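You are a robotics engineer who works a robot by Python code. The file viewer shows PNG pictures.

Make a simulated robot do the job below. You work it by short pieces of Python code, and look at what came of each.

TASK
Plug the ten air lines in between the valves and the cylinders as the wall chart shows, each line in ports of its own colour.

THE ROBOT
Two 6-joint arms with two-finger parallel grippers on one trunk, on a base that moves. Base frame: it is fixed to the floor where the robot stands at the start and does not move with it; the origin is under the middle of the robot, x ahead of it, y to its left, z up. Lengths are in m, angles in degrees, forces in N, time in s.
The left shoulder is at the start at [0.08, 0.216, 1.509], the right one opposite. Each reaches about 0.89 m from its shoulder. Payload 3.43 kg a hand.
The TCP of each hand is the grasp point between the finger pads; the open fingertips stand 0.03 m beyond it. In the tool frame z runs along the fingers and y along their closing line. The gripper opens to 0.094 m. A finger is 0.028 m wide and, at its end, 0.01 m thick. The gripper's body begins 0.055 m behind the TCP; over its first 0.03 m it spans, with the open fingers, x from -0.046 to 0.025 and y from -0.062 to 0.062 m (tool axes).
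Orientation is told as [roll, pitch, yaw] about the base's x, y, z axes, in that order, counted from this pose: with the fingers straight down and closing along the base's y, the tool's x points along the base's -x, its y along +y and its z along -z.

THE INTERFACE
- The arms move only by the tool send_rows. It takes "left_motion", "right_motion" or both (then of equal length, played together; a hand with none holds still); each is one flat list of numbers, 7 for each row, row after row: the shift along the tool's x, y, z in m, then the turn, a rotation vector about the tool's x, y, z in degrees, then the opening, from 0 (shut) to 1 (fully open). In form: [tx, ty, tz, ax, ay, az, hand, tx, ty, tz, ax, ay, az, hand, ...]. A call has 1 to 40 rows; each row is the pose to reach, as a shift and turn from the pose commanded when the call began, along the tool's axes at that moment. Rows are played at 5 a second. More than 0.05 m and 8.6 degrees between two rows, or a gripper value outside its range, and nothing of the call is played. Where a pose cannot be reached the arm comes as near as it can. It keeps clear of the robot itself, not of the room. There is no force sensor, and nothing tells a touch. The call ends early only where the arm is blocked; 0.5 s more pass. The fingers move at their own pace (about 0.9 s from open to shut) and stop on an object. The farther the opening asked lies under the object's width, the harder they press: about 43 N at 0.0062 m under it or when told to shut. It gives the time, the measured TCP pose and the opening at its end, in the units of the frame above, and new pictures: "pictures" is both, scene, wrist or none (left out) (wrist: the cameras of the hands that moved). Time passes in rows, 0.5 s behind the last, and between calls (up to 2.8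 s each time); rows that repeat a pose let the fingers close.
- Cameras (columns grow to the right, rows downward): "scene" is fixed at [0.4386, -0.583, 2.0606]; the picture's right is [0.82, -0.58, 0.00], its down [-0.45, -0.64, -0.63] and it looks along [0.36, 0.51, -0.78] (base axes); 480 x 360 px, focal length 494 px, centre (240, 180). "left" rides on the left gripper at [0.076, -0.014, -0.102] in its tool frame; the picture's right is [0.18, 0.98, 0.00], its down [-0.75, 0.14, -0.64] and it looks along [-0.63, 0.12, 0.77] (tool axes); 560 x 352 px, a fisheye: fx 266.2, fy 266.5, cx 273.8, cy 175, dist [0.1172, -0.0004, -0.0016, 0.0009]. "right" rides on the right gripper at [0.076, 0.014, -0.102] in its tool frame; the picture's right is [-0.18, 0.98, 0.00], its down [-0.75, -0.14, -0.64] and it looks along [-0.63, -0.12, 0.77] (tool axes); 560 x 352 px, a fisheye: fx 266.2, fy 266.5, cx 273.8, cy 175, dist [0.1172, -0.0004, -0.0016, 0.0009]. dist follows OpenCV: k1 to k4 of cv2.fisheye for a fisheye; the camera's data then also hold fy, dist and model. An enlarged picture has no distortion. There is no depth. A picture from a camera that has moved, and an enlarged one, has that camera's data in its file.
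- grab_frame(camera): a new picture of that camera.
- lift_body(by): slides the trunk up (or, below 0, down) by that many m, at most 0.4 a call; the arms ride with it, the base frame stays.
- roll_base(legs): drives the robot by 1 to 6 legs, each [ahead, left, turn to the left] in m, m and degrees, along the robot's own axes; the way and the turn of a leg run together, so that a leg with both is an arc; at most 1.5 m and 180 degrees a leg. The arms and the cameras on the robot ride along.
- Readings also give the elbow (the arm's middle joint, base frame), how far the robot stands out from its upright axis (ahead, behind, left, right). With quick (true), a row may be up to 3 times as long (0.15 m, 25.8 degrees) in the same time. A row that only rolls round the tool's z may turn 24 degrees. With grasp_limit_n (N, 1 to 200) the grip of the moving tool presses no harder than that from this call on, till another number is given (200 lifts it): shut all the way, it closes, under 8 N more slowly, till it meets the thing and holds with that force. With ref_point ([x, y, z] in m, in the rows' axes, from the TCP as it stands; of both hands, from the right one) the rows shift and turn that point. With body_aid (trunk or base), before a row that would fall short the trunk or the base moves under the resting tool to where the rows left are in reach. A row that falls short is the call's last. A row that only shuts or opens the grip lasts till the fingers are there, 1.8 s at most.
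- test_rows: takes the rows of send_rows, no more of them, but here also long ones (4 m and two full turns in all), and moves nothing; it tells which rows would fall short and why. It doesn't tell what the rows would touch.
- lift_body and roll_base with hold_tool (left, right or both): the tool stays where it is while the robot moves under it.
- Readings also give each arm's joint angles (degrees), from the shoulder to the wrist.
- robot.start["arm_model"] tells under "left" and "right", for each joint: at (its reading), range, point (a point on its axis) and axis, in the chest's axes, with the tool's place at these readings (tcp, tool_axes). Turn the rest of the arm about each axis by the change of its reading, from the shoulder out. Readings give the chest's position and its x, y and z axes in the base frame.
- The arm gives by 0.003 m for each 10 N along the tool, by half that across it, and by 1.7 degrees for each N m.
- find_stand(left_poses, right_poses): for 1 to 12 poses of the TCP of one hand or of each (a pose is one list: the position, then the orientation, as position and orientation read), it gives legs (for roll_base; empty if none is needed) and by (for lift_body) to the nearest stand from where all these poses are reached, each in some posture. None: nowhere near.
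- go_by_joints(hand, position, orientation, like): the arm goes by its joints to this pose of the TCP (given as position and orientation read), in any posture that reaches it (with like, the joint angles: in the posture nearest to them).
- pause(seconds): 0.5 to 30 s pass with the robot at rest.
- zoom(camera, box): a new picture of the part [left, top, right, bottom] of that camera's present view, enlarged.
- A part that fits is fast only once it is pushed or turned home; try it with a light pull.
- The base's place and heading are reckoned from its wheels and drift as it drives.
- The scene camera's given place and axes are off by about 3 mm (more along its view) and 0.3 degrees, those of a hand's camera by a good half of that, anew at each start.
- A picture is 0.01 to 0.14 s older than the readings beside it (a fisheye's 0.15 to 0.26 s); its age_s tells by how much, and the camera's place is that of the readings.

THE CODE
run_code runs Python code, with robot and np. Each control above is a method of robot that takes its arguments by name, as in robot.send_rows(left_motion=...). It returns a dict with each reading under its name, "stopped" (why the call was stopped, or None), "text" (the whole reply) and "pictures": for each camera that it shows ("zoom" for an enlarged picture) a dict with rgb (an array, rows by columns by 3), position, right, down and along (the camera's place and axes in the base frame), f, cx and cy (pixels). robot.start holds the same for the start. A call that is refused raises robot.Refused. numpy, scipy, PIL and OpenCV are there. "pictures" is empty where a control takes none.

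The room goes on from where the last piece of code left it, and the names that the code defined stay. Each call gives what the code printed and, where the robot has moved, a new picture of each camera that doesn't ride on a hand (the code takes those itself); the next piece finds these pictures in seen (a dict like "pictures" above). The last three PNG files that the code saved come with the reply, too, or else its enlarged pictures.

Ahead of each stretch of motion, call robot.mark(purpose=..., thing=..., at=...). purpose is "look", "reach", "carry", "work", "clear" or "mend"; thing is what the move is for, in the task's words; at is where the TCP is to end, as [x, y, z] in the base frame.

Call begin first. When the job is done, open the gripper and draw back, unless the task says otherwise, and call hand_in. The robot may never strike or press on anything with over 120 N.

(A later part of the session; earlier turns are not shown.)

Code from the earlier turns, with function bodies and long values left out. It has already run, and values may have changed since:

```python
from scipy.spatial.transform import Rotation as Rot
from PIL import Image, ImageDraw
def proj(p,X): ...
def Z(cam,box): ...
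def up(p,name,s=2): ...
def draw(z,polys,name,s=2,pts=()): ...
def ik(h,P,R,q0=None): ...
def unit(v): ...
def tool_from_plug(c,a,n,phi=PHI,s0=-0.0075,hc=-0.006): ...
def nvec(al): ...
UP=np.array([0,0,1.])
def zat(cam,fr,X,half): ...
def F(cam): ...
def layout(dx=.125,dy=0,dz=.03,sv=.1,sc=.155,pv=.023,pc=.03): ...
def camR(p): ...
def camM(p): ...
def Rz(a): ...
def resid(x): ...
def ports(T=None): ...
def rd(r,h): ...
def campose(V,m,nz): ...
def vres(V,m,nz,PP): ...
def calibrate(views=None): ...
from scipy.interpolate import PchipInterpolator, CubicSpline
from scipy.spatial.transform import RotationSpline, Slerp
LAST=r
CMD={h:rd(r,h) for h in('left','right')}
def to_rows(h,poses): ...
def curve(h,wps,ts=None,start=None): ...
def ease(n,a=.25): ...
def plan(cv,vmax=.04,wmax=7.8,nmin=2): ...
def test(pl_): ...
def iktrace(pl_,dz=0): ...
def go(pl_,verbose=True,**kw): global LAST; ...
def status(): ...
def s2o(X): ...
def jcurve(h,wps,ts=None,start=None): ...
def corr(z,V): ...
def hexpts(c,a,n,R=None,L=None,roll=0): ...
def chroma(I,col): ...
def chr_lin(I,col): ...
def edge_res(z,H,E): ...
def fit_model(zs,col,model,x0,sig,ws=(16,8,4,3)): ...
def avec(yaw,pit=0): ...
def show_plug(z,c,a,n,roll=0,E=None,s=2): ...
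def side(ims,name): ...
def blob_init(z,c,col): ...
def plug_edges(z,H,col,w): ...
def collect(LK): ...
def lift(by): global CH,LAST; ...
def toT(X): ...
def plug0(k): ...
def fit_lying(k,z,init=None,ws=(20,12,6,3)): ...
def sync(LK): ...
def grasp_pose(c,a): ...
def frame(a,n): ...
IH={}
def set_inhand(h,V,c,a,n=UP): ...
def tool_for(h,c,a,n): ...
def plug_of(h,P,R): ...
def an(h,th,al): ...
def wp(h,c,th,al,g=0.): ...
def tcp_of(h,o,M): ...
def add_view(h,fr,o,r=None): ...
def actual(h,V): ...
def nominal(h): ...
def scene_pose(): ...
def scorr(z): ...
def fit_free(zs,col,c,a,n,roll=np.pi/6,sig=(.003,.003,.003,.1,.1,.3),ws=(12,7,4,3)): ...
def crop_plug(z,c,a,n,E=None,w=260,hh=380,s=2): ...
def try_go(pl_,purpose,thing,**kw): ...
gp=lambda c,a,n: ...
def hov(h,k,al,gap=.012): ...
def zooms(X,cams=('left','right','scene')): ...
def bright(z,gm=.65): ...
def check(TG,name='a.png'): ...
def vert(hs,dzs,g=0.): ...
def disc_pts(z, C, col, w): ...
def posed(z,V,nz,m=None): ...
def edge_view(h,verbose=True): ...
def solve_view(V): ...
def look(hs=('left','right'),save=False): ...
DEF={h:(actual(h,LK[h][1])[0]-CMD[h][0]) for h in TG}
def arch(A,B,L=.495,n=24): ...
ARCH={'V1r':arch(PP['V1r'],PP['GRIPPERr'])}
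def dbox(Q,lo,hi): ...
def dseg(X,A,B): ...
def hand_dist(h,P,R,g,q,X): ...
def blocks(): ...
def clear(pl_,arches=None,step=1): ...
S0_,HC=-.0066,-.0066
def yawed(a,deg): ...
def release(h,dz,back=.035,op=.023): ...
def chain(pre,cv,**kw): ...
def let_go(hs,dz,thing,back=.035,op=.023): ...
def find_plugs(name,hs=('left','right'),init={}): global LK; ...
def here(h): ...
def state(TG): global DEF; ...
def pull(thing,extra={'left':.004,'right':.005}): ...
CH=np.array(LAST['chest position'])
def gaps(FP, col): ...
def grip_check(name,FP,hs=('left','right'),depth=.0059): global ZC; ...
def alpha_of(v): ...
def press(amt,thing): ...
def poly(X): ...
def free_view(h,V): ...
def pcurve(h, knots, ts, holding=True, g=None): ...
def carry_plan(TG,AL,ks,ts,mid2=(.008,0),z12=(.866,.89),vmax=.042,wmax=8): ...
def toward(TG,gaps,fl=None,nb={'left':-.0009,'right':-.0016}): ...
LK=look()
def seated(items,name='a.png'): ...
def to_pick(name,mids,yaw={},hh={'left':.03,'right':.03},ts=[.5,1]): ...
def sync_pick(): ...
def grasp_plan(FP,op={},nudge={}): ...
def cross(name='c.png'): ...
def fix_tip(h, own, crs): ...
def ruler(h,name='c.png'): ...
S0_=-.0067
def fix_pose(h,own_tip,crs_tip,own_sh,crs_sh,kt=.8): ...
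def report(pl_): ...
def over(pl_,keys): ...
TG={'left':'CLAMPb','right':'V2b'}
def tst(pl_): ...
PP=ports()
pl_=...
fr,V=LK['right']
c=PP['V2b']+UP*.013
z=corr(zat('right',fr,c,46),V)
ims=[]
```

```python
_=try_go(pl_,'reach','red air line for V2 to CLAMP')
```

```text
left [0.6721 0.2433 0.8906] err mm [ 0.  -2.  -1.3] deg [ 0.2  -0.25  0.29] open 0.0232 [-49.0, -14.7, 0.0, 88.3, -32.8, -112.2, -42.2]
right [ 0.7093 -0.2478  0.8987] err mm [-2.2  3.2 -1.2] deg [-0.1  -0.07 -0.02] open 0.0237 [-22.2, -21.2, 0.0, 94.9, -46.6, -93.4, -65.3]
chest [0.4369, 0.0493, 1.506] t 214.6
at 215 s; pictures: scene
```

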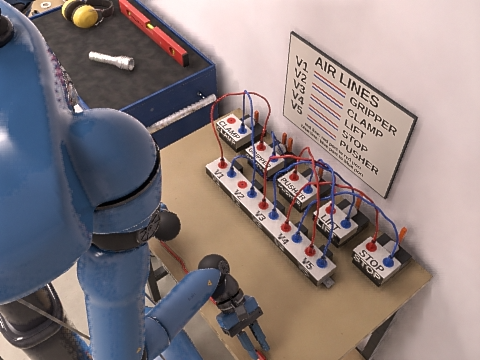

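```python
FP=find_plugs('r0')
```

```text
left {} res px None nz [0. 0. 0.] sd None
right {'V5b': 28} res px 0.11 nz [ 0.1 -1.4 -0.3] sd [0.91 0.74 0.65]
left actual-cmd [ 0.8 -1.  -0.7]
('r0', 'left') [0.6722 0.265  0.8472] moved [ 0.2 -0.2] yaw 94.2 roll 30.0 res 0.09 105
right actual-cmd [-0.6  0.7  0. ]
('r0', 'right') [ 0.7144 -0.2701  0.8472] moved [1.7 0.8] yaw -85.5 roll 31.0 res 0.08 111
at 215 s; pictures: a.png, b.png
```

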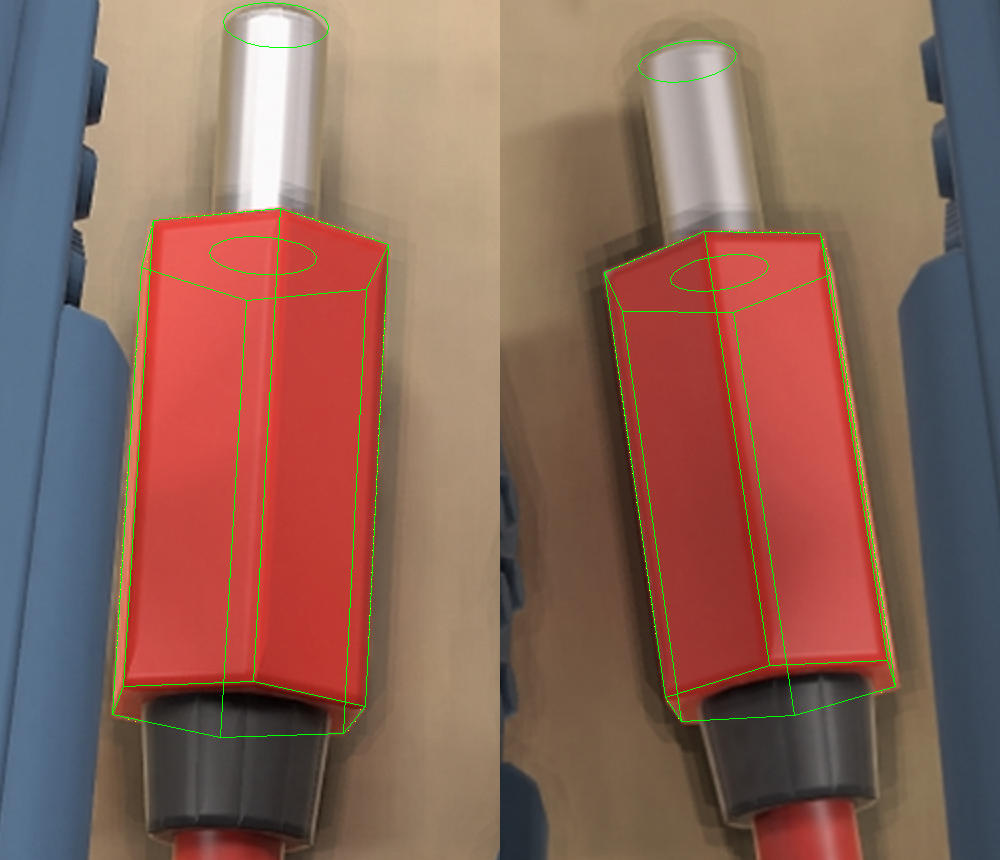

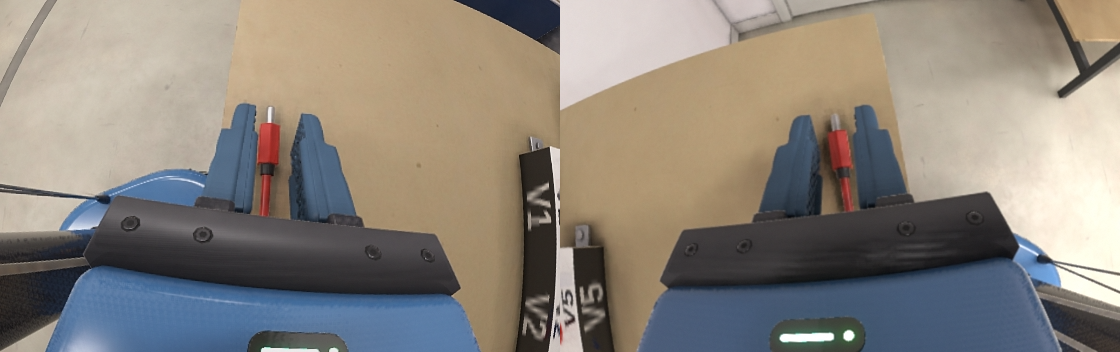

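```python
sync_pick(); pl_=grasp_plan(FP);clear(pl_)
q=LAST['left_joint angles'];mm=min(ik('left',P-CH,R,q)[2] for P,R,g in pl_['left']);print(mm)
if mm>1.5: _=try_go(pl_,'reach','red air line for V2 to CLAMP')
```

```text
left limit [3, 3, 4, 5, 5, 6, 6, 6] 
  lines  . . . . . . . .  
  blocks . . . . . . . . 
right limit [23, 24, 25, 25, 26, 26, 26, 26] 
  lines  . . . . . . . .  
  blocks . . . . . . . . 
3.0803184446410654
left [0.6731 0.2449 0.869 ] err mm [-0.6 -0.2 -0.9] deg [ 0.41 -0.1  -0.06] open 0.0132 [-46.7, -12.2, 0.0, 82.0, -31.2, -110.0, -39.0]
right [ 0.7086 -0.2474  0.8694] err mm [-4.2  2.8 -0.5] deg [-0.09 -0.07 -0.42] open 0.0135 [-22.4, -19.4, 0.0, 87.8, -46.8, -89.3, -61.9]
chest [0.4357, 0.0488, 1.5065] t 216.9
at 217 s; pictures: scene
```

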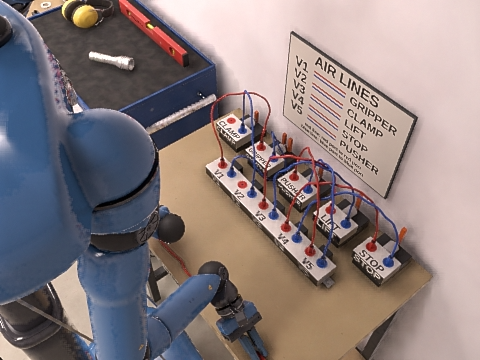

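```python
grip_check('r0',FP)
A=arch(PP['V1r'],PP['GRIPPERr'],L=.53);m=A.mean(0);w=np.clip((A[:,2]-.93)/.1,0,1)[:,None];A=A+(A-m)*[.25,.25,0]*w;A[:,2]-=.015*np.clip((A[:,2]-1.0)/.15,0,1);ARCH['V1r']=A
TG={'left':'CLAMPr','right':'V2r'};AL={'left':26,'right':-8}
ks={'left':[((.84,.345,.965),70,66),((.93,.41,1.05),88,40),((1.035,.415,1.045),90,29)],
    'right':[((.845,-.065,.965),70,-62),((.885,.11,1.045),88,-30),((.945,.17,1.005),90,-12)]}
pl_=carry_plan(TG,AL,ks,ts=[.09,.25,.46,.69,.85,1],mid2=(.055,.02),vmax=.044);print(len(pl_['left']));report(pl_);clear(pl_);over(pl_,('V1r','V2b'));print(tst(pl_))
```

```text
left {} res px None nz [0. 0. 0.] sd None
right {} res px None nz [0. 0. 0.] sd None
left actual-cmd [ 0.6 -0.7  0.5] z 0.8705 reading z 0.869
('r0', 'left') [0.6724 0.2644 0.8471] moved [-0.5  0. ] yaw 94.4 roll 30.0 res 0.05 72
left in hand [-5.3 -0.5 30.3] axis [ 0.6387 -0.0053  0.7695]
   s0 -6.6 depth 5.9
right actual-cmd [-1.3  0.8 -0.2] z 0.8697 reading z 0.8694
('r0', 'right') [ 0.713  -0.2695  0.8463] moved [ 0.  -0.3] yaw -88.6 roll 27.0 res 0.37 50
right in hand [-5.   0.  30.5] axis [0.6414 0.0503 0.7656]
   s0 -6.9 depth 5.9
34
0 [0.672 0.265 0.847] [ 0.714 -0.27   0.847] sep 0.537 tilt [1, 1] wrists 0.19
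2 [0.672 0.263 0.851] [ 0.714 -0.27   0.851] sep 0.535 tilt [5, 4] wrists 0.21
4 [0.672 0.261 0.86 ] [ 0.714 -0.268  0.86 ] sep 0.531 tilt [12, 12] wrists 0.25
6 [0.674 0.26  0.87 ] [ 0.716 -0.263  0.87 ] sep 0.525 tilt [22, 22] wrists 0.31
8 [0.699 0.261 0.88 ] [ 0.741 -0.248  0.88 ] sep 0.511 tilt [35, 35] wrists 0.40
10 [0.735 0.263 0.893] [ 0.773 -0.221  0.893] sep 0.486 tilt [47, 47] wrists 0.47
12 [0.777 0.289 0.919] [ 0.804 -0.167  0.919] sep 0.457 tilt [57, 57] wrists 0.52
14 [0.821 0.329 0.95 ] [ 0.834 -0.097  0.951] sep 0.426 tilt [66, 66] wrists 0.55
16 [0.857 0.359 0.982] [ 0.853 -0.033  0.981] sep 0.392 tilt [74, 74] wrists 0.56
18 [0.885 0.387 1.02 ] [0.865 0.033 1.017] sep 0.354 tilt [81, 81] wrists 0.54
20 [0.915 0.406 1.047] [0.878 0.091 1.042] sep 0.317 tilt [87, 87] wrists 0.49
22 [0.958 0.412 1.05 ] [0.9   0.133 1.04 ] sep 0.286 tilt [89, 89] wrists 0.43
24 [1.014 0.415 1.047] [0.933 0.164 1.018] sep 0.265 tilt [90, 90] wrists 0.37
26 [1.051 0.414 1.035] [0.954 0.172 0.989] sep 0.264 tilt [90, 90] wrists 0.35
28 [1.073 0.408 0.997] [0.967 0.175 0.955] sep 0.259 tilt [90, 90] wrists 0.34
30 [1.084 0.402 0.962] [0.973 0.176 0.928] sep 0.255 tilt [90, 90] wrists 0.33
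32 [1.089 0.399 0.944] [0.976 0.176 0.913] sep 0.252 tilt [90, 90] wrists 0.33
left limit [6, 6, 7, 8, 10, 12, 16, 20, 23, 24, 23, 21, 18, 15, 13, 12, 11, 10, 11, 12, 14, 17, 21, 25, 29, 32, 35, 39, 44, 47, 50, 53, 54, 55] 
  lines  . . . . . . . . . . . . . . . . . . . . . . . . . . . . . . . . . .  
  blocks . . . . . . . . . . . . . . . . . . . . . . . . . . . . . . . . 25fi 23fi 
right limit [27, 27, 29, 30, 32, 33, 34, 34, 32, 28, 25, 22, 20, 19, 21, 24, 27, 28, 27, 27, 28, 31, 36, 42, 44, 46, 49, 51, 54, 57, 59, 60, 60, 60] 
  lines  . . . . . . . . . . . . . . . . . . . . . . . . . . 27fi 27fi 28fi 27fi 27fi 27fi 27fi 27fi  
  blocks . . . . . . . . . . . . . . . . . . . . . . . . . . . . . . . 29fi 24fi 22fi 
20 ['V1r -', 'V2b -']
22 ['V1r 179', 'V2b -']
24 ['V1r 348', 'V2b -']
26 ['V1r 76', 'V2b -']
28 ['V1r 38', 'V2b -']
30 ['V1r 9', 'V2b -']
32 ['V1r -7', 'V2b -']
every row is in reach
at 217 s; pictures: scene, a.png, b.png
```

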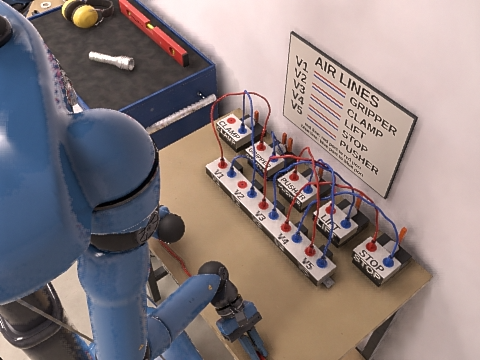

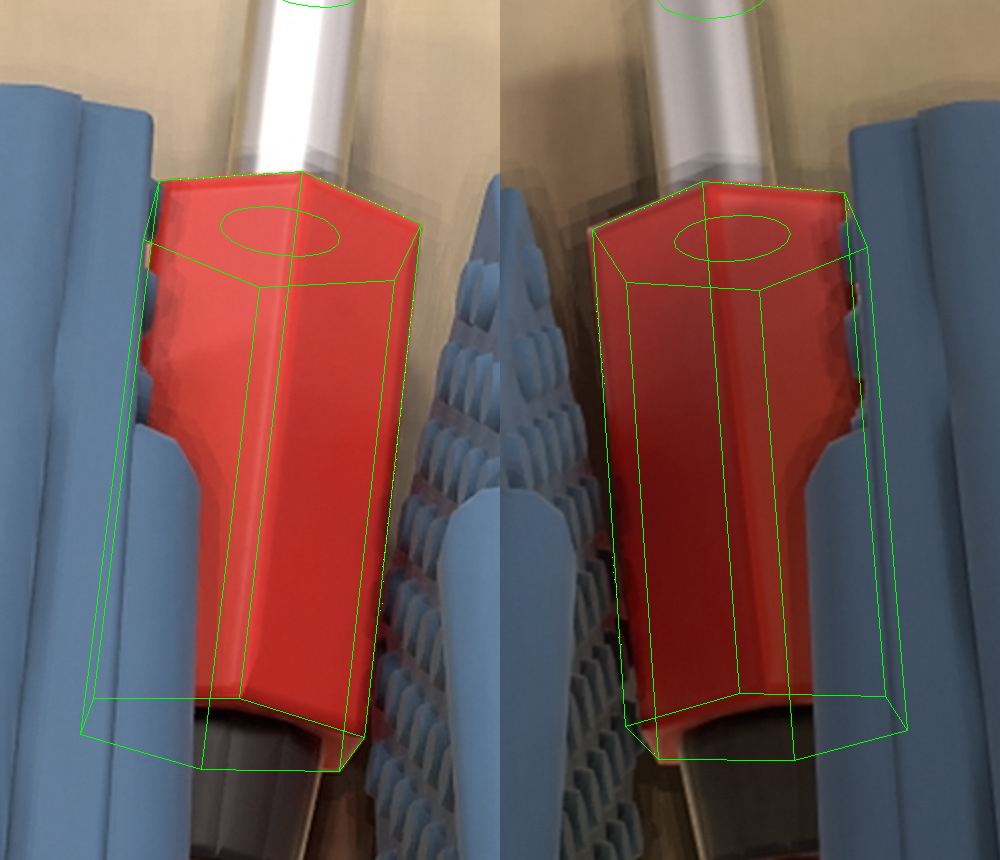

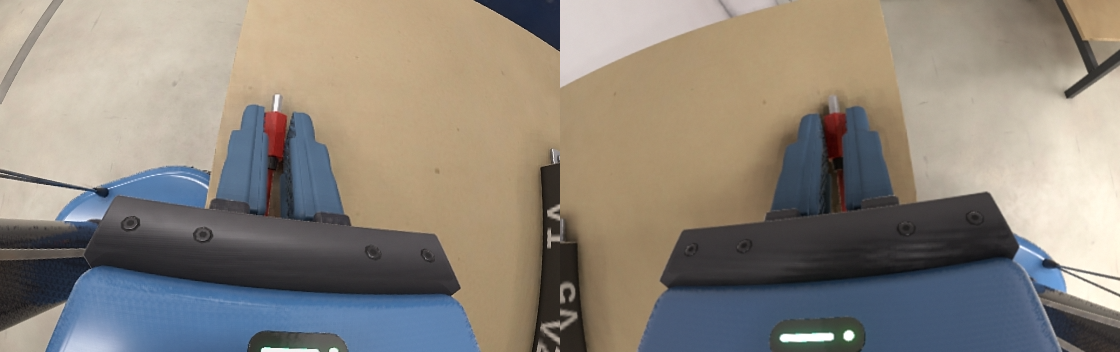

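```python
P,R=actual('right',LK['right'][1]);ct=IH['right'][0].copy();ct[1]=.0003;at=unit([.6414,.008,.7672])
set_inhand('right',LK['right'][1],P+R@ct,R@at)
pl_=carry_plan(TG,AL,ks,ts=[.10,.26,.47,.70,.85,1],mid2=(.055,.02),vmax=.042);print(len(pl_['left']))
_=try_go(pl_,'carry','red air line from V2 to CLAMP')
```

```text
right in hand [-5.   0.3 30.5] axis [0.6414 0.008  0.7672]
36
left [1.0674 0.4076 0.9593] err mm [-0.2 -0.5 -2. ] deg [-0.07  0.02 -0.03] open 0.0132 [24.2, 19.6, 0.0, 66.3, 32.3, -60.5, -57.0]
right [0.9534 0.1716 0.9306] err mm [ 0.5  0.4 -0.9] deg [ 0.19 -0.17 -0.12] open 0.0134 [-45.7, 14.8, 0.0, 67.8, -28.2, -51.6, 46.2]
chest [0.4377, 0.0498, 1.5065] t 224.6
at 225 s; pictures: scene
```

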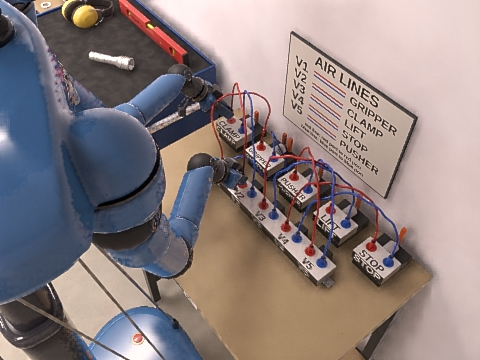

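```python
state(TG);cross();up(Z('scene',[180,60,340,250]),'b.png',1)
```

```text
left {'CLAMPr': 68, 'CLAMPb': 61, 'GRIPPERr': 60, 'GRIPPERb': 61, 'PUSHERr': 50} res px 0.16 nz [-0.4 -0.2 -1.2] sd [0.1  0.04 0.07]
right {'V1r': 59, 'V1b': 59, 'V2r': 70, 'GRIPPERr': 39, 'V2b': 58, 'V3r': 59, 'PUSHERr': 43, 'V3b': 60, 'PUSHERb': 31, 'V4r': 57, 'LIFTr': 45, 'LIFTb': 18} res px 0.29 nz [0.9 0.4 1. ] sd [0.03 0.04 0.02]
left CLAMPr tip-port mm [ 0.54 -1.15  7.44]  n -0.95 b -0.85 tilt [-0.1 -0. ]
right V2r tip-port mm [ 1.82 -0.38  8.28]  n -1.72 b -0.72 tilt [0.1 0.2]
give mm {'left': array([-0.3, -0.7, -0.5]), 'right': array([ 0.8, -0.7,  0.2])}
left px per mm along n [17.5 -4.4]
at 225 s; pictures: a.png, c.png, b.png
```

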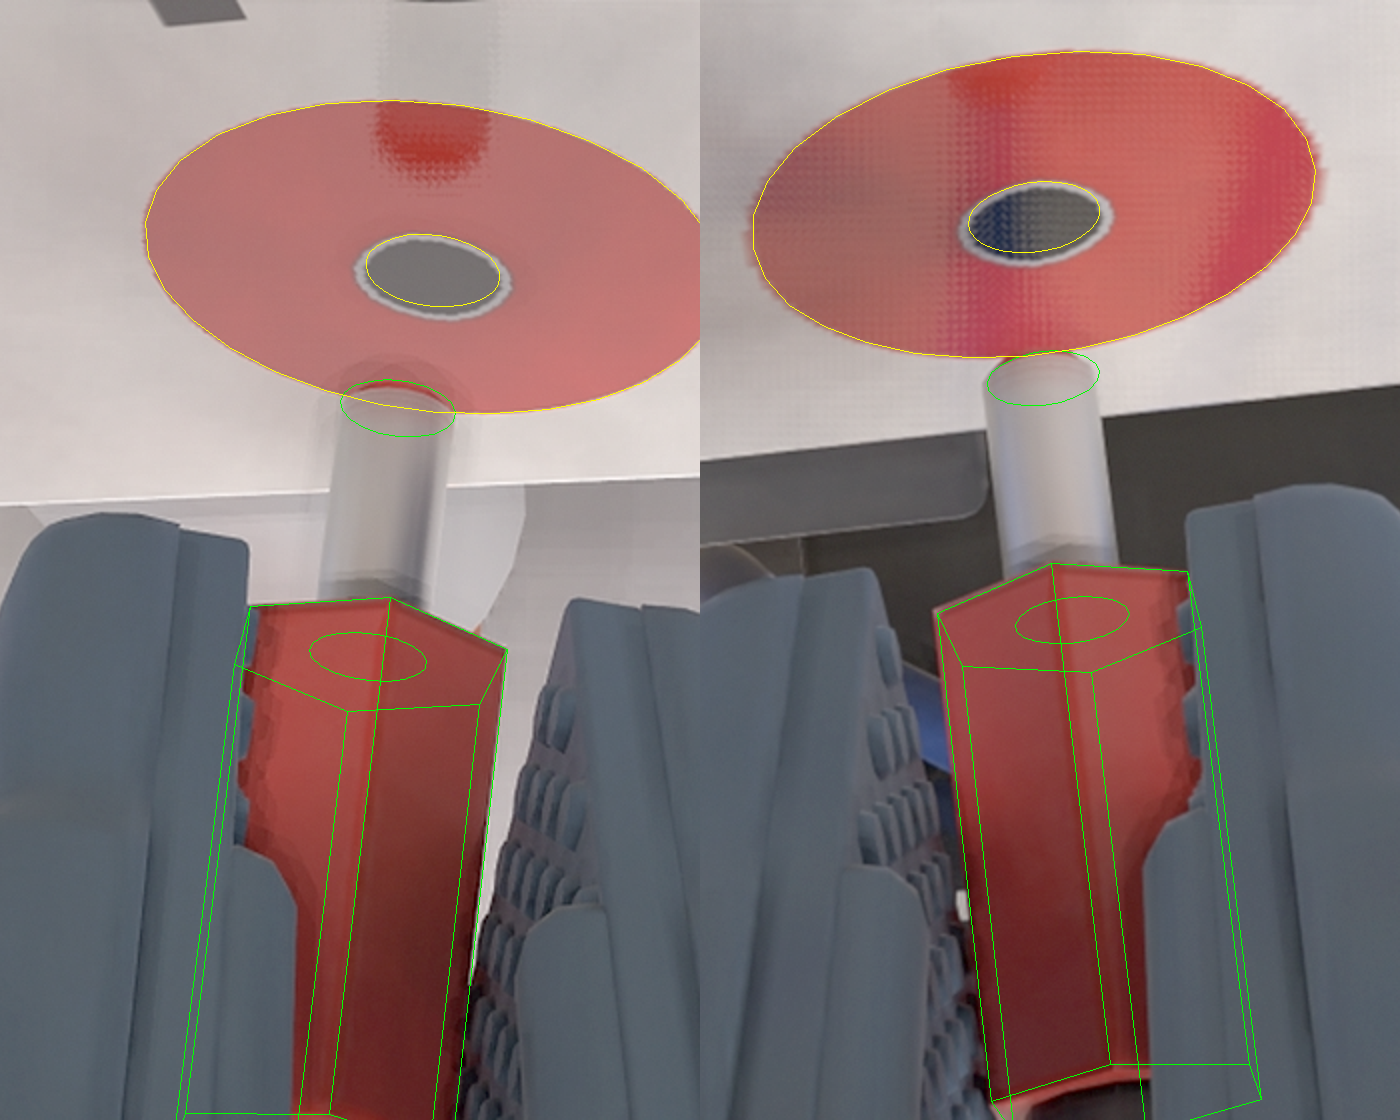

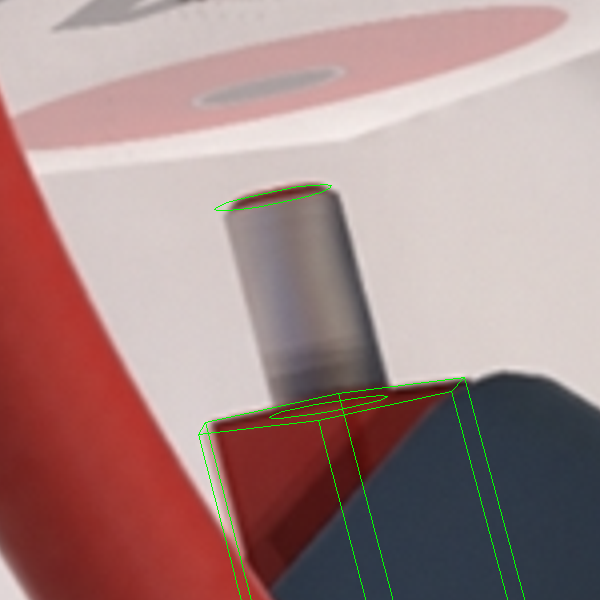

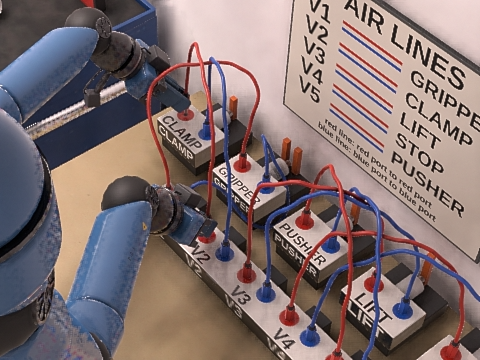

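```python
pl_=toward(TG,[.0055,.003,.0005,-.002,-.004],fl=[.85],nb={'left':-.0007,'right':-.002})
for h in pl_: print(h,((pl_[h][-1][0]-CMD[h][0])*1e3).round(2))
_=try_go(pl_,'work','red air line into V2 and CLAMP')
```

```text
left [  0.03   0.86 -11.47]
right [  0.18   0.89 -12.25]
left [1.0667 0.4093 0.9491] err mm [-0.6  1.1 -0.2] deg [-0.12 -0.28 -0.  ] open 0.0132 [24.4, 20.2, 0.0, 63.3, 33.3, -58.5, -58.7]
right [0.9538 0.1735 0.9197] err mm [-0.   2.   0.2] deg [-0.08 -0.02 -0.09] open 0.0134 [-45.8, 15.7, 0.0, 64.4, -29.3, -49.7, 47.9]
chest [0.4365, 0.0495, 1.5081] t 226.1
at 226 s; pictures: scene
```

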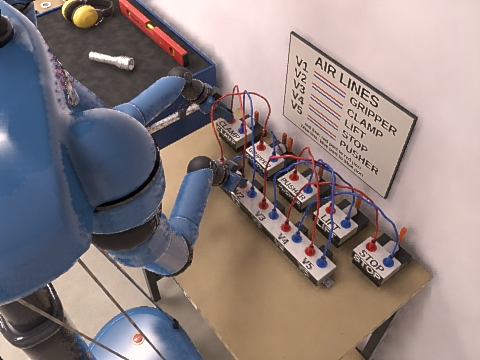

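```python
state(TG)
```

```text
left {'CLAMPr': 61, 'CLAMPb': 61, 'GRIPPERr': 60, 'GRIPPERb': 61, 'PUSHERr': 47} res px 0.17 nz [ 0.3  0.5 -0.3] sd [0.1  0.04 0.07]
right {'V1r': 56, 'V1b': 56, 'CLAMPb': 16, 'V2r': 61, 'GRIPPERr': 36, 'V2b': 51, 'V3r': 59, 'PUSHERr': 34, 'V3b': 56, 'PUSHERb': 12, 'V4r': 47} res px 0.38 nz [ 0.6 -0.9  0.7] sd [0.03 0.05 0.02]
left CLAMPr tip-port mm [ 0.67 -0.14 -3.58]  n -0.67 b 0.13 tilt [ 0.1 -0.1]
right V2r tip-port mm [ 1.71  0.48 -3.42]  n -1.77 b 0.15 tilt [0.2 0.2]
give mm {'left': array([-0. ,  0.2,  0.4]), 'right': array([-0.4, -0.1,  0.5])}
at 226 s; pictures: a.png
```

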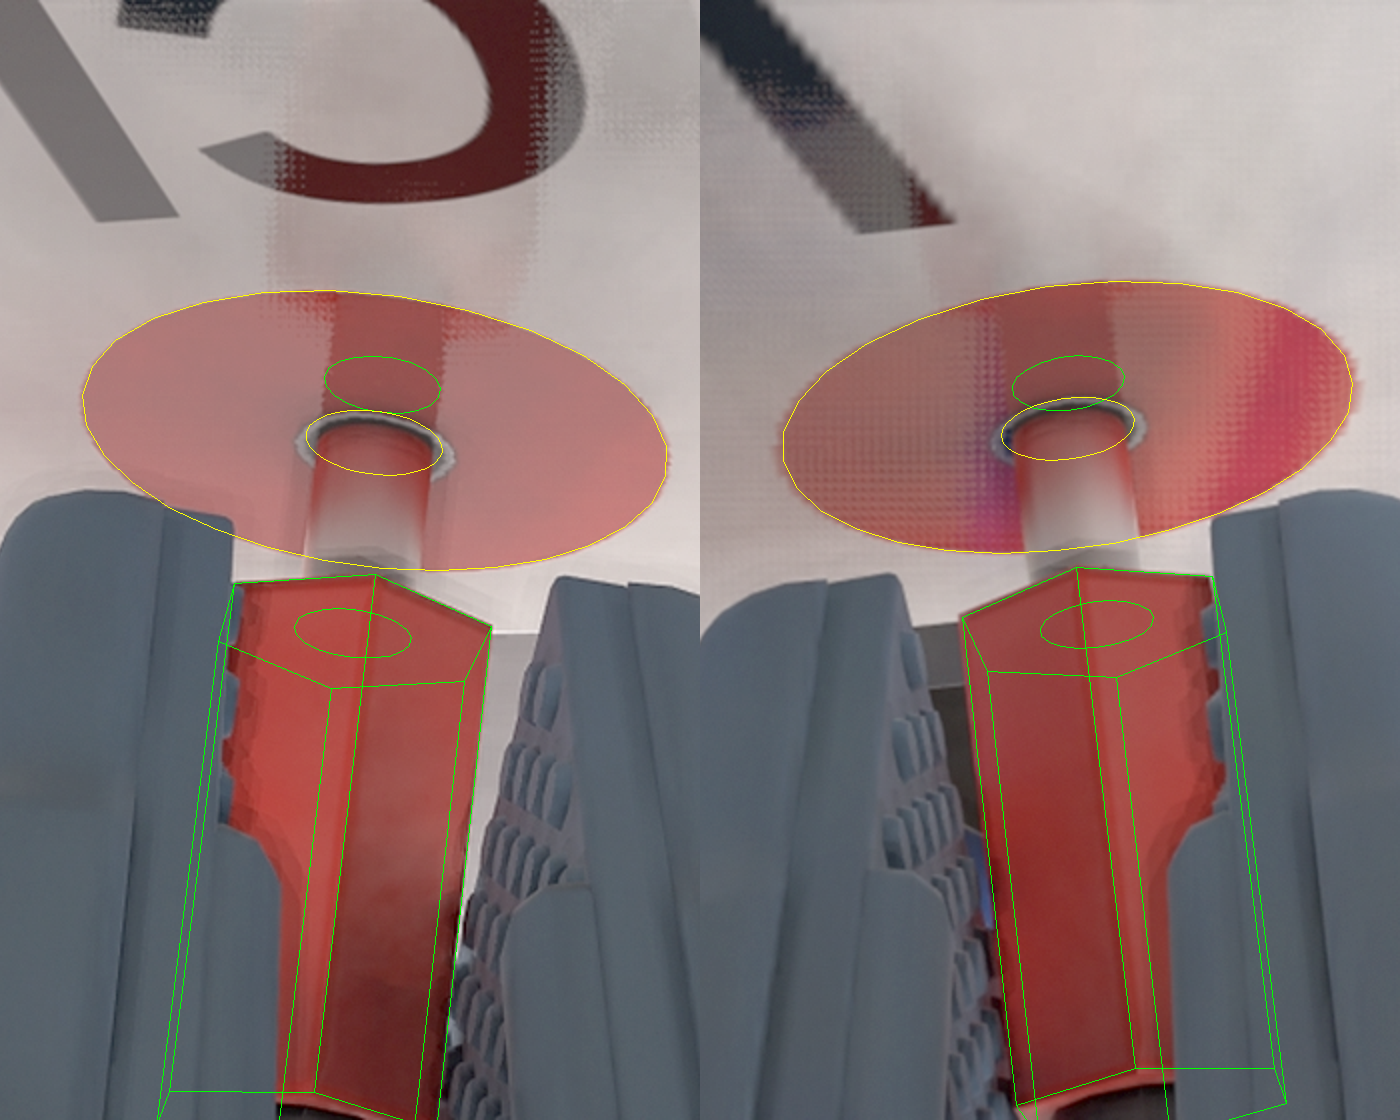

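```python
_=press({'left':.020,'right':.0195},'red air line into V2 and CLAMP')
```

```text
left [1.0661 0.4093 0.9387] err mm [-1.2  1.   9.4] deg [-0.13 -1.26  0.02] open 0.0132 [24.6, 21.1, 0.0, 59.1, 35.3, -55.3, -61.6]
right [0.9512 0.173  0.9085] err mm [-2.4  1.6  8.5] deg [ 0.31 -1.17 -0.17] open 0.0134 [-46.0, 16.7, 0.0, 60.0, -31.9, -46.3, 51.0]
chest [0.4308, 0.0468, 1.5077] t 227.3
at 227 s; pictures: scene
```

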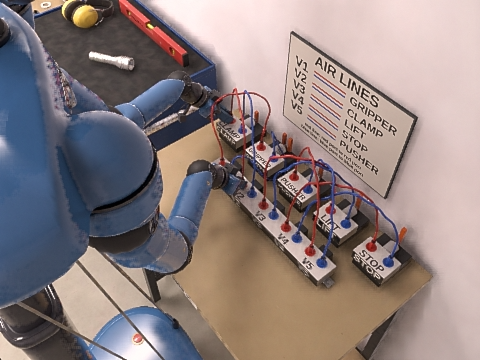

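```python
state(TG)
```

```text
left {'CLAMPb': 61, 'GRIPPERr': 60, 'GRIPPERb': 61, 'PUSHERr': 46} res px 0.15 nz [-0.2 -0.3  0.4] sd [0.22 0.12 0.11]
right {'V1r': 58, 'V1b': 60, 'V2b': 58, 'V3r': 59, 'V3b': 56, 'V4r': 43} res px 0.31 nz [ 0.3 -0.6  1.7] sd [0.05 0.06 0.02]
left CLAMPr tip-port mm [  0.91  -0.28 -13.78]  n -0.94 b 0.10 tilt [ 1.1 -0.2]
right V2r tip-port mm [  1.77   0.56 -14.21]  n -1.85 b 0.21 tilt [0.7 0.2]
give mm {'left': array([-0.6,  0.1,  9.8]), 'right': array([-0.5,  0.1,  9. ])}
at 227 s; pictures: a.png
```

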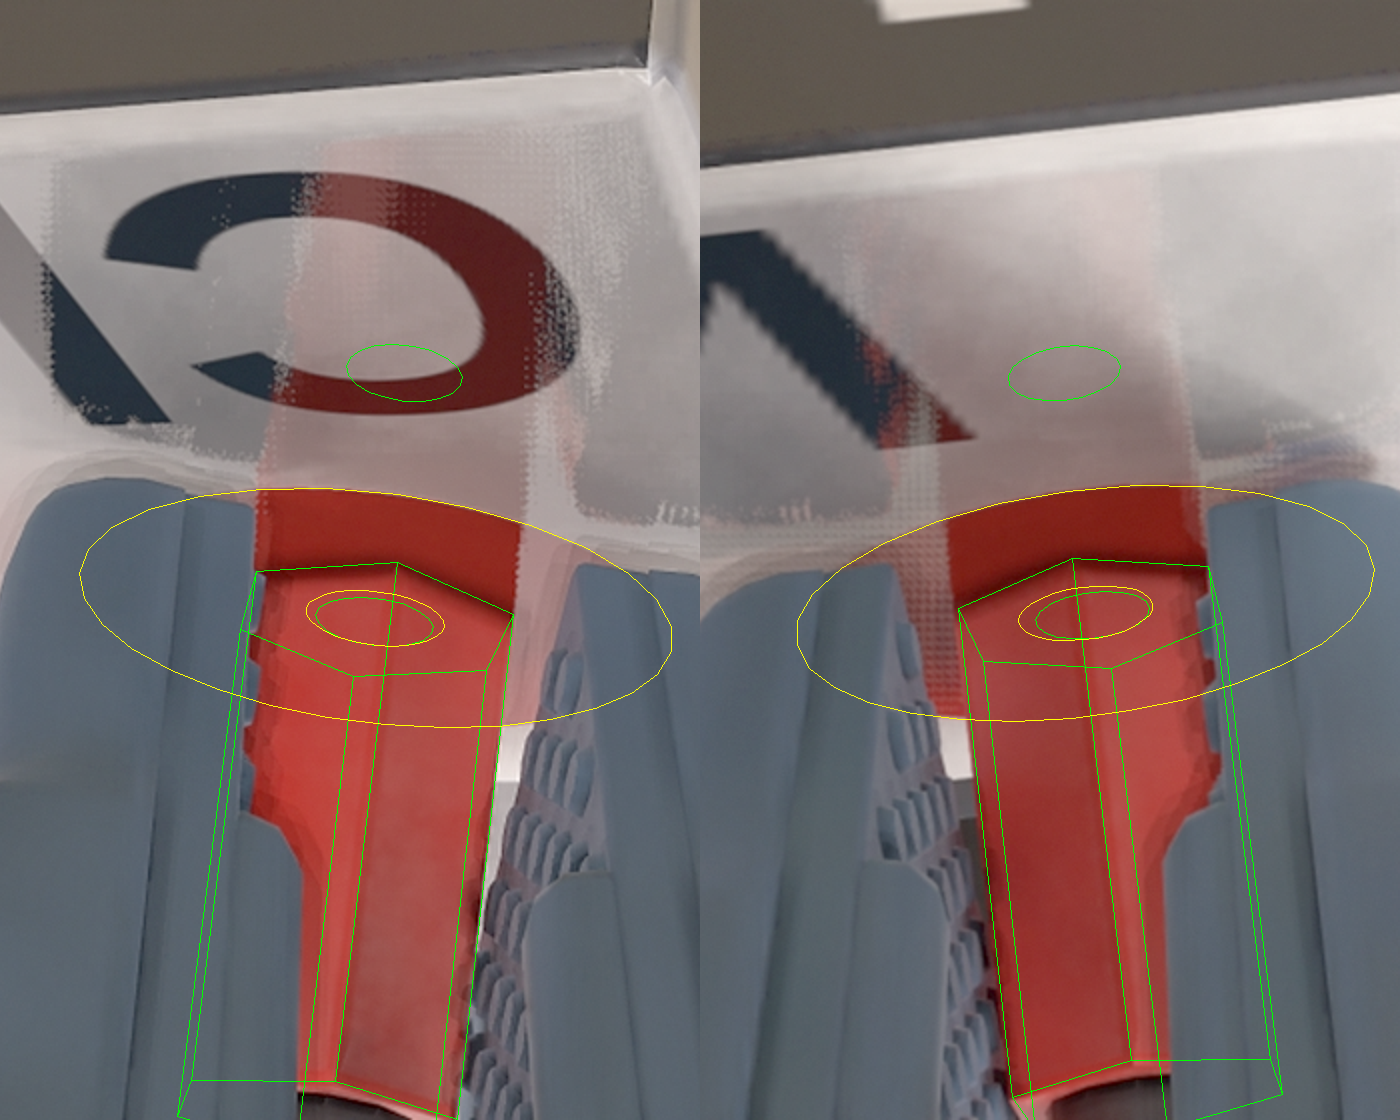

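```python
_=pull('red air line in V2 and CLAMP',extra={'left':.005,'right':.005})
```

```text
left [1.0682 0.4099 0.9398] err mm [ 0.9  1.6 -4.3] deg [-0.02  0.33  0.17] open 0.0132 [24.3, 20.5, 0.0, 61.5, 33.4, -57.6, -59.3]
right [0.9525 0.1728 0.9103] err mm [-1.1  1.4 -3.7] deg [-0.19  0.57  0.01] open 0.0134 [-45.8, 16.2, 0.0, 62.3, -29.4, -48.7, 48.4]
chest [0.439, 0.0509, 1.5057] t 228.3
at 228 s; pictures: scene
```

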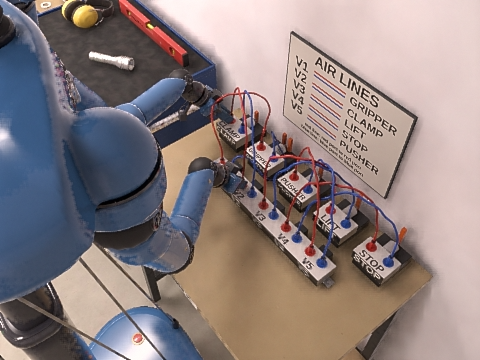

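```python
state(TG)
```

```text
left {'CLAMPb': 60, 'GRIPPERr': 60, 'GRIPPERb': 61, 'PUSHERr': 45} res px 0.19 nz [-0.7  0.3 -0.2] sd [0.22 0.13 0.12]
right {'V1r': 55, 'V1b': 57, 'V2b': 54, 'V3r': 59, 'PUSHERr': 26, 'V3b': 55, 'V4r': 43} res px 0.35 nz [ 0.5 -1.1  0.4] sd [0.04 0.06 0.02]
left CLAMPr tip-port mm [  0.73  -0.25 -13.71]  n -0.77 b 0.06 tilt [-0.3 -0.2]
right V2r tip-port mm [  1.6    0.51 -14.01]  n -1.67 b 0.19 tilt [-0.7 -0.3]
give mm {'left': array([ 0.4,  0.1, -4.4]), 'right': array([ 0.4,  0.4, -4.2])}
at 228 s; pictures: a.png
```

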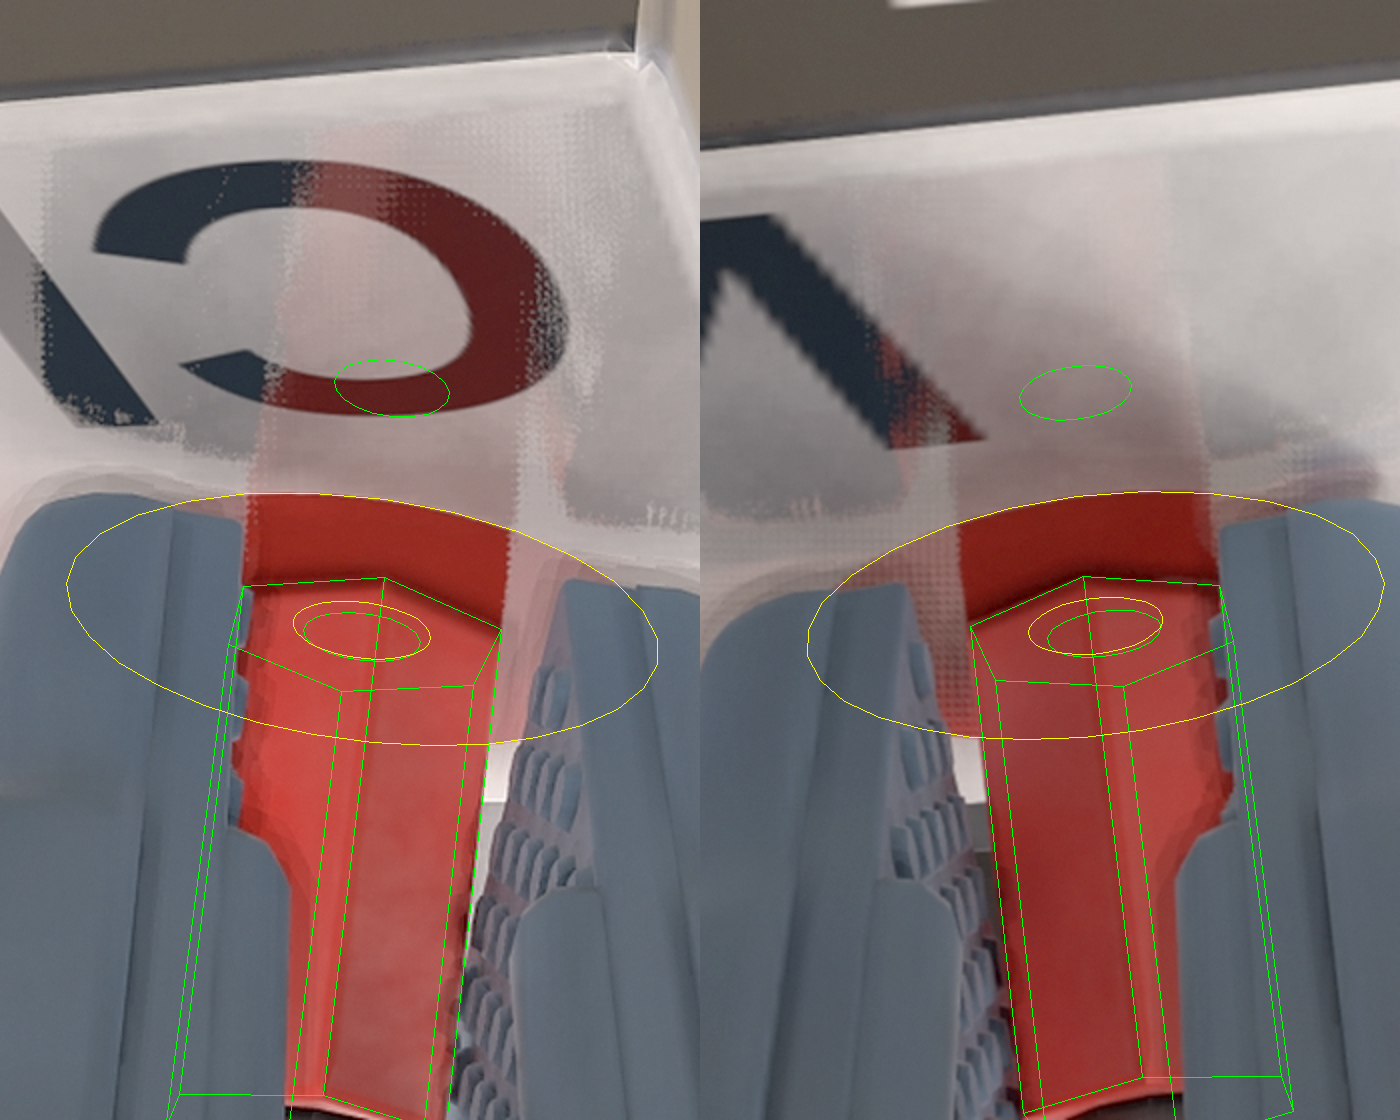

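```python
PP=ports();ARCH['V2r']=arch(PP['V2r'],PP['CLAMPr'],L=.52)
END={'left':((.83,.36,1.02),80,18),'right':((.81,-.03,1.0),78,-14)}
pl_={};N=13
for h in TG:
    P,R=CMD[h];P=P+UP*DEF[h][2];g0=.023/.094
    c,t,al=END[h];Pe,Re=tool_from_plug(np.array(c),*an(h,t,al),s0=S0_,hc=HC)
    P1=P-R[:,2]*.035;P2=P1+nvec(AL[h])*.055+UP*.02
    f=PchipInterpolator([0,.2,.45,1],np.array([P,P1,P2,Pe]));sl=Slerp([0,1],Rot.from_matrix([R,Re]))
    ps=[(P,R,0.),(P,R,g0)]
    for s in ease(N):
        w=np.clip((s-.35)/.65,0,1);ps.append((f(s),sl(w).as_matrix(),g0+(1-g0)*np.clip((s-.5)/.45,0,1)))
    pl_[h]=ps
    print(h,np.round([np.linalg.norm(b[0]-a[0]) for a,b in zip(ps,ps[1:])],3))
clear(pl_);print(tst(pl_))
```

```text
left [0.    0.003 0.008 0.014 0.019 0.024 0.026 0.028 0.033 0.037 0.042 0.037 0.024 0.008]
right [0.    0.003 0.008 0.014 0.019 0.025 0.025 0.025 0.033 0.041 0.048 0.042 0.027 0.009]
left limit [58, 58, 58, 56, 53, 50, 47, 43, 39, 36, 32, 29, 25, 21, 20] 
  lines  6fi 11fi 11fi 11fi 13fi 25fi . . . . . . . . .  
  blocks 1fi 2fi 4fi 11fi 21fi . . . . . . . . . . 
right limit [59, 59, 60, 61, 60, 59, 56, 52, 48, 45, 38, 30, 24, 21, 19] 
  lines  6fi 11fi 11fi 11fi 13fi 25fi . . . . . . . . .  
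  blocks 1fi 1fi 4fi 11fi 22fi . . . . . . . . . . 
left hand would fall short: row 14, 15 (row 14: the arm would meet the robot's body; short by 0.004 m and 0.0 degrees; the last pose is in reach with the trunk moved by -0.05 m; with body_aid the robo
at 228 s; pictures: scene
```

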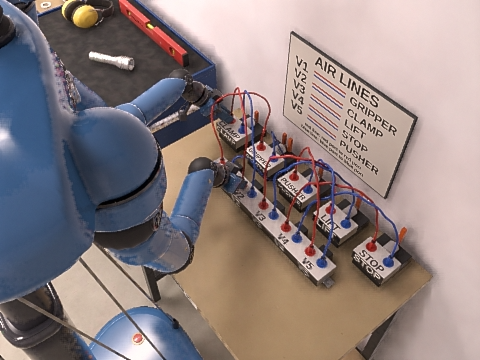

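```python
END={'left':((.86,.37,1.01),75,18),'right':((.82,.0,.99),75,-14)}
pl_={};N=13
for h in TG:
    P,R=CMD[h];P=P+UP*DEF[h][2];g0=.023/.094
    c,t,al=END[h];Pe,Re=tool_from_plug(np.array(c),*an(h,t,al),s0=S0_,hc=HC)
    P1=P-R[:,2]*.035;P2=P1+nvec(AL[h])*.055+UP*.02
    f=PchipInterpolator([0,.2,.45,1],np.array([P,P1,P2,Pe]));sl=Slerp([0,1],Rot.from_matrix([R,Re]))
    ps=[(P,R,0.),(P,R,g0)]
    for s in ease(N):
        w=np.clip((s-.35)/.65,0,1);ps.append((f(s),sl(w).as_matrix(),float(g0+(1-g0)*np.clip((s-.5)/.45,0,1))))
    pl_[h]=ps
clear(pl_)
_=try_go(pl_,'clear','red air line in V2 and CLAMP')
```

```text
left limit [58, 58, 58, 56, 53, 50, 47, 42, 38, 34, 31, 27, 25, 24, 23] 
  lines  6fi 11fi 11fi 11fi 13fi 25fi . . . . . . . . .  
  blocks 1fi 2fi 4fi 11fi 21fi . . . . . . . . . . 
right limit [59, 59, 60, 61, 60, 59, 56, 52, 48, 44, 40, 34, 28, 25, 24] 
  lines  6fi 11fi 11fi 11fi 13fi 25fi . . . . . . . . .  
  blocks 1fi 1fi 4fi 11fi 22fi . . . . . . . . . . 
left [0.8437 0.3735 1.0331] err mm [-0.  -0.8 -2. ] deg [ 0.36 -0.41  0.01] open 0.092 [28.5, -11.7, 0.0, 121.8, 16.8, -90.9, -40.4]
right [ 0.8021 -0.002   1.0155] err mm [-1.8  3.   0.4] deg [-0.14 -0.15 -0.28] open 0.0918 [-34.4, -17.1, 0.0, 123.0, -7.5, -81.9, 17.0]
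chest [0.4364, 0.0502, 1.5075] t 232.2
at 232 s; pictures: scene
```

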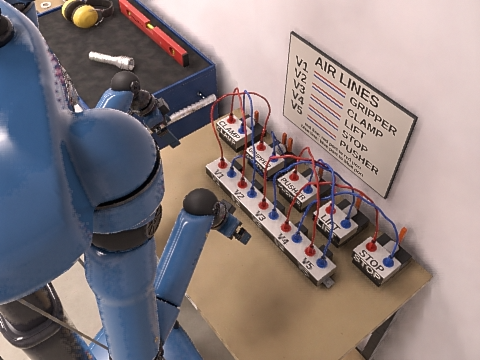

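```python
LK.update(look());PP=ports()
z=scorr(Z('scene',[200,20,430,300]));draw(z,[],'c.png',s=3)
tiles=[]
for k in ['V1r','V1b','V2r','V2b','V3r','V3b','V4r','V4b','V5r','V5b']+[c+x for c in('CLAMP','GRIPPER','PUSHER','LIFT','STOP') for x in'rb']:
    row=[]
    for h in('left','right'):
        fr,V=LK[h];c=PP[k]+UP*.013
        try: zz=zat(h,fr,c,46)
        except Exception as e: zz=None
        if zz is None: row.append(Image.new('RGB',(190,260)));continue
        zz=corr(zz,V);im=Image.fromarray(bright(zz)['rgb']);u,v=proj(zz,c);s=np.linalg.norm(proj(zz,c+UP*.013)-proj(zz,c-UP*.013))
        t=im.crop((u-s*.7,v-s*.96,u+s*.7,v+s*.96)).rotate(180).resize((190,260),Image.BICUBIC);ImageDraw.Draw(t).text((2,2),k+' '+h[0],fill=(0,255,0));row.append(t)
    tiles.append(row)
for nm,T in(('a.png',tiles[:10]),('b.png',tiles[10:])):
    im=Image.new('RGB',(1900,520))
    for i,r in enumerate(T):
        for j,t in enumerate(r): im.paste(t,(190*i,260*j))
    im.save(nm)
```

```text
left {'V1r': 60, 'CLAMPr': 60, 'V1b': 32, 'CLAMPb': 60, 'V2r': 60, 'V2b': 61} res px 0.27 nz [-0.7  1.6  0.6] sd [0.13 0.16 0.21]
right {'V2b': 50, 'V3r': 60, 'V3b': 61, 'V4r': 61, 'V4b': 36, 'V5r': 50, 'V5b': 60} res px 0.21 nz [ 0.3 -0.9  0.2] sd [0.25 0.27 0.32]
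at 232 s; pictures: c.png, a.png, b.png
```

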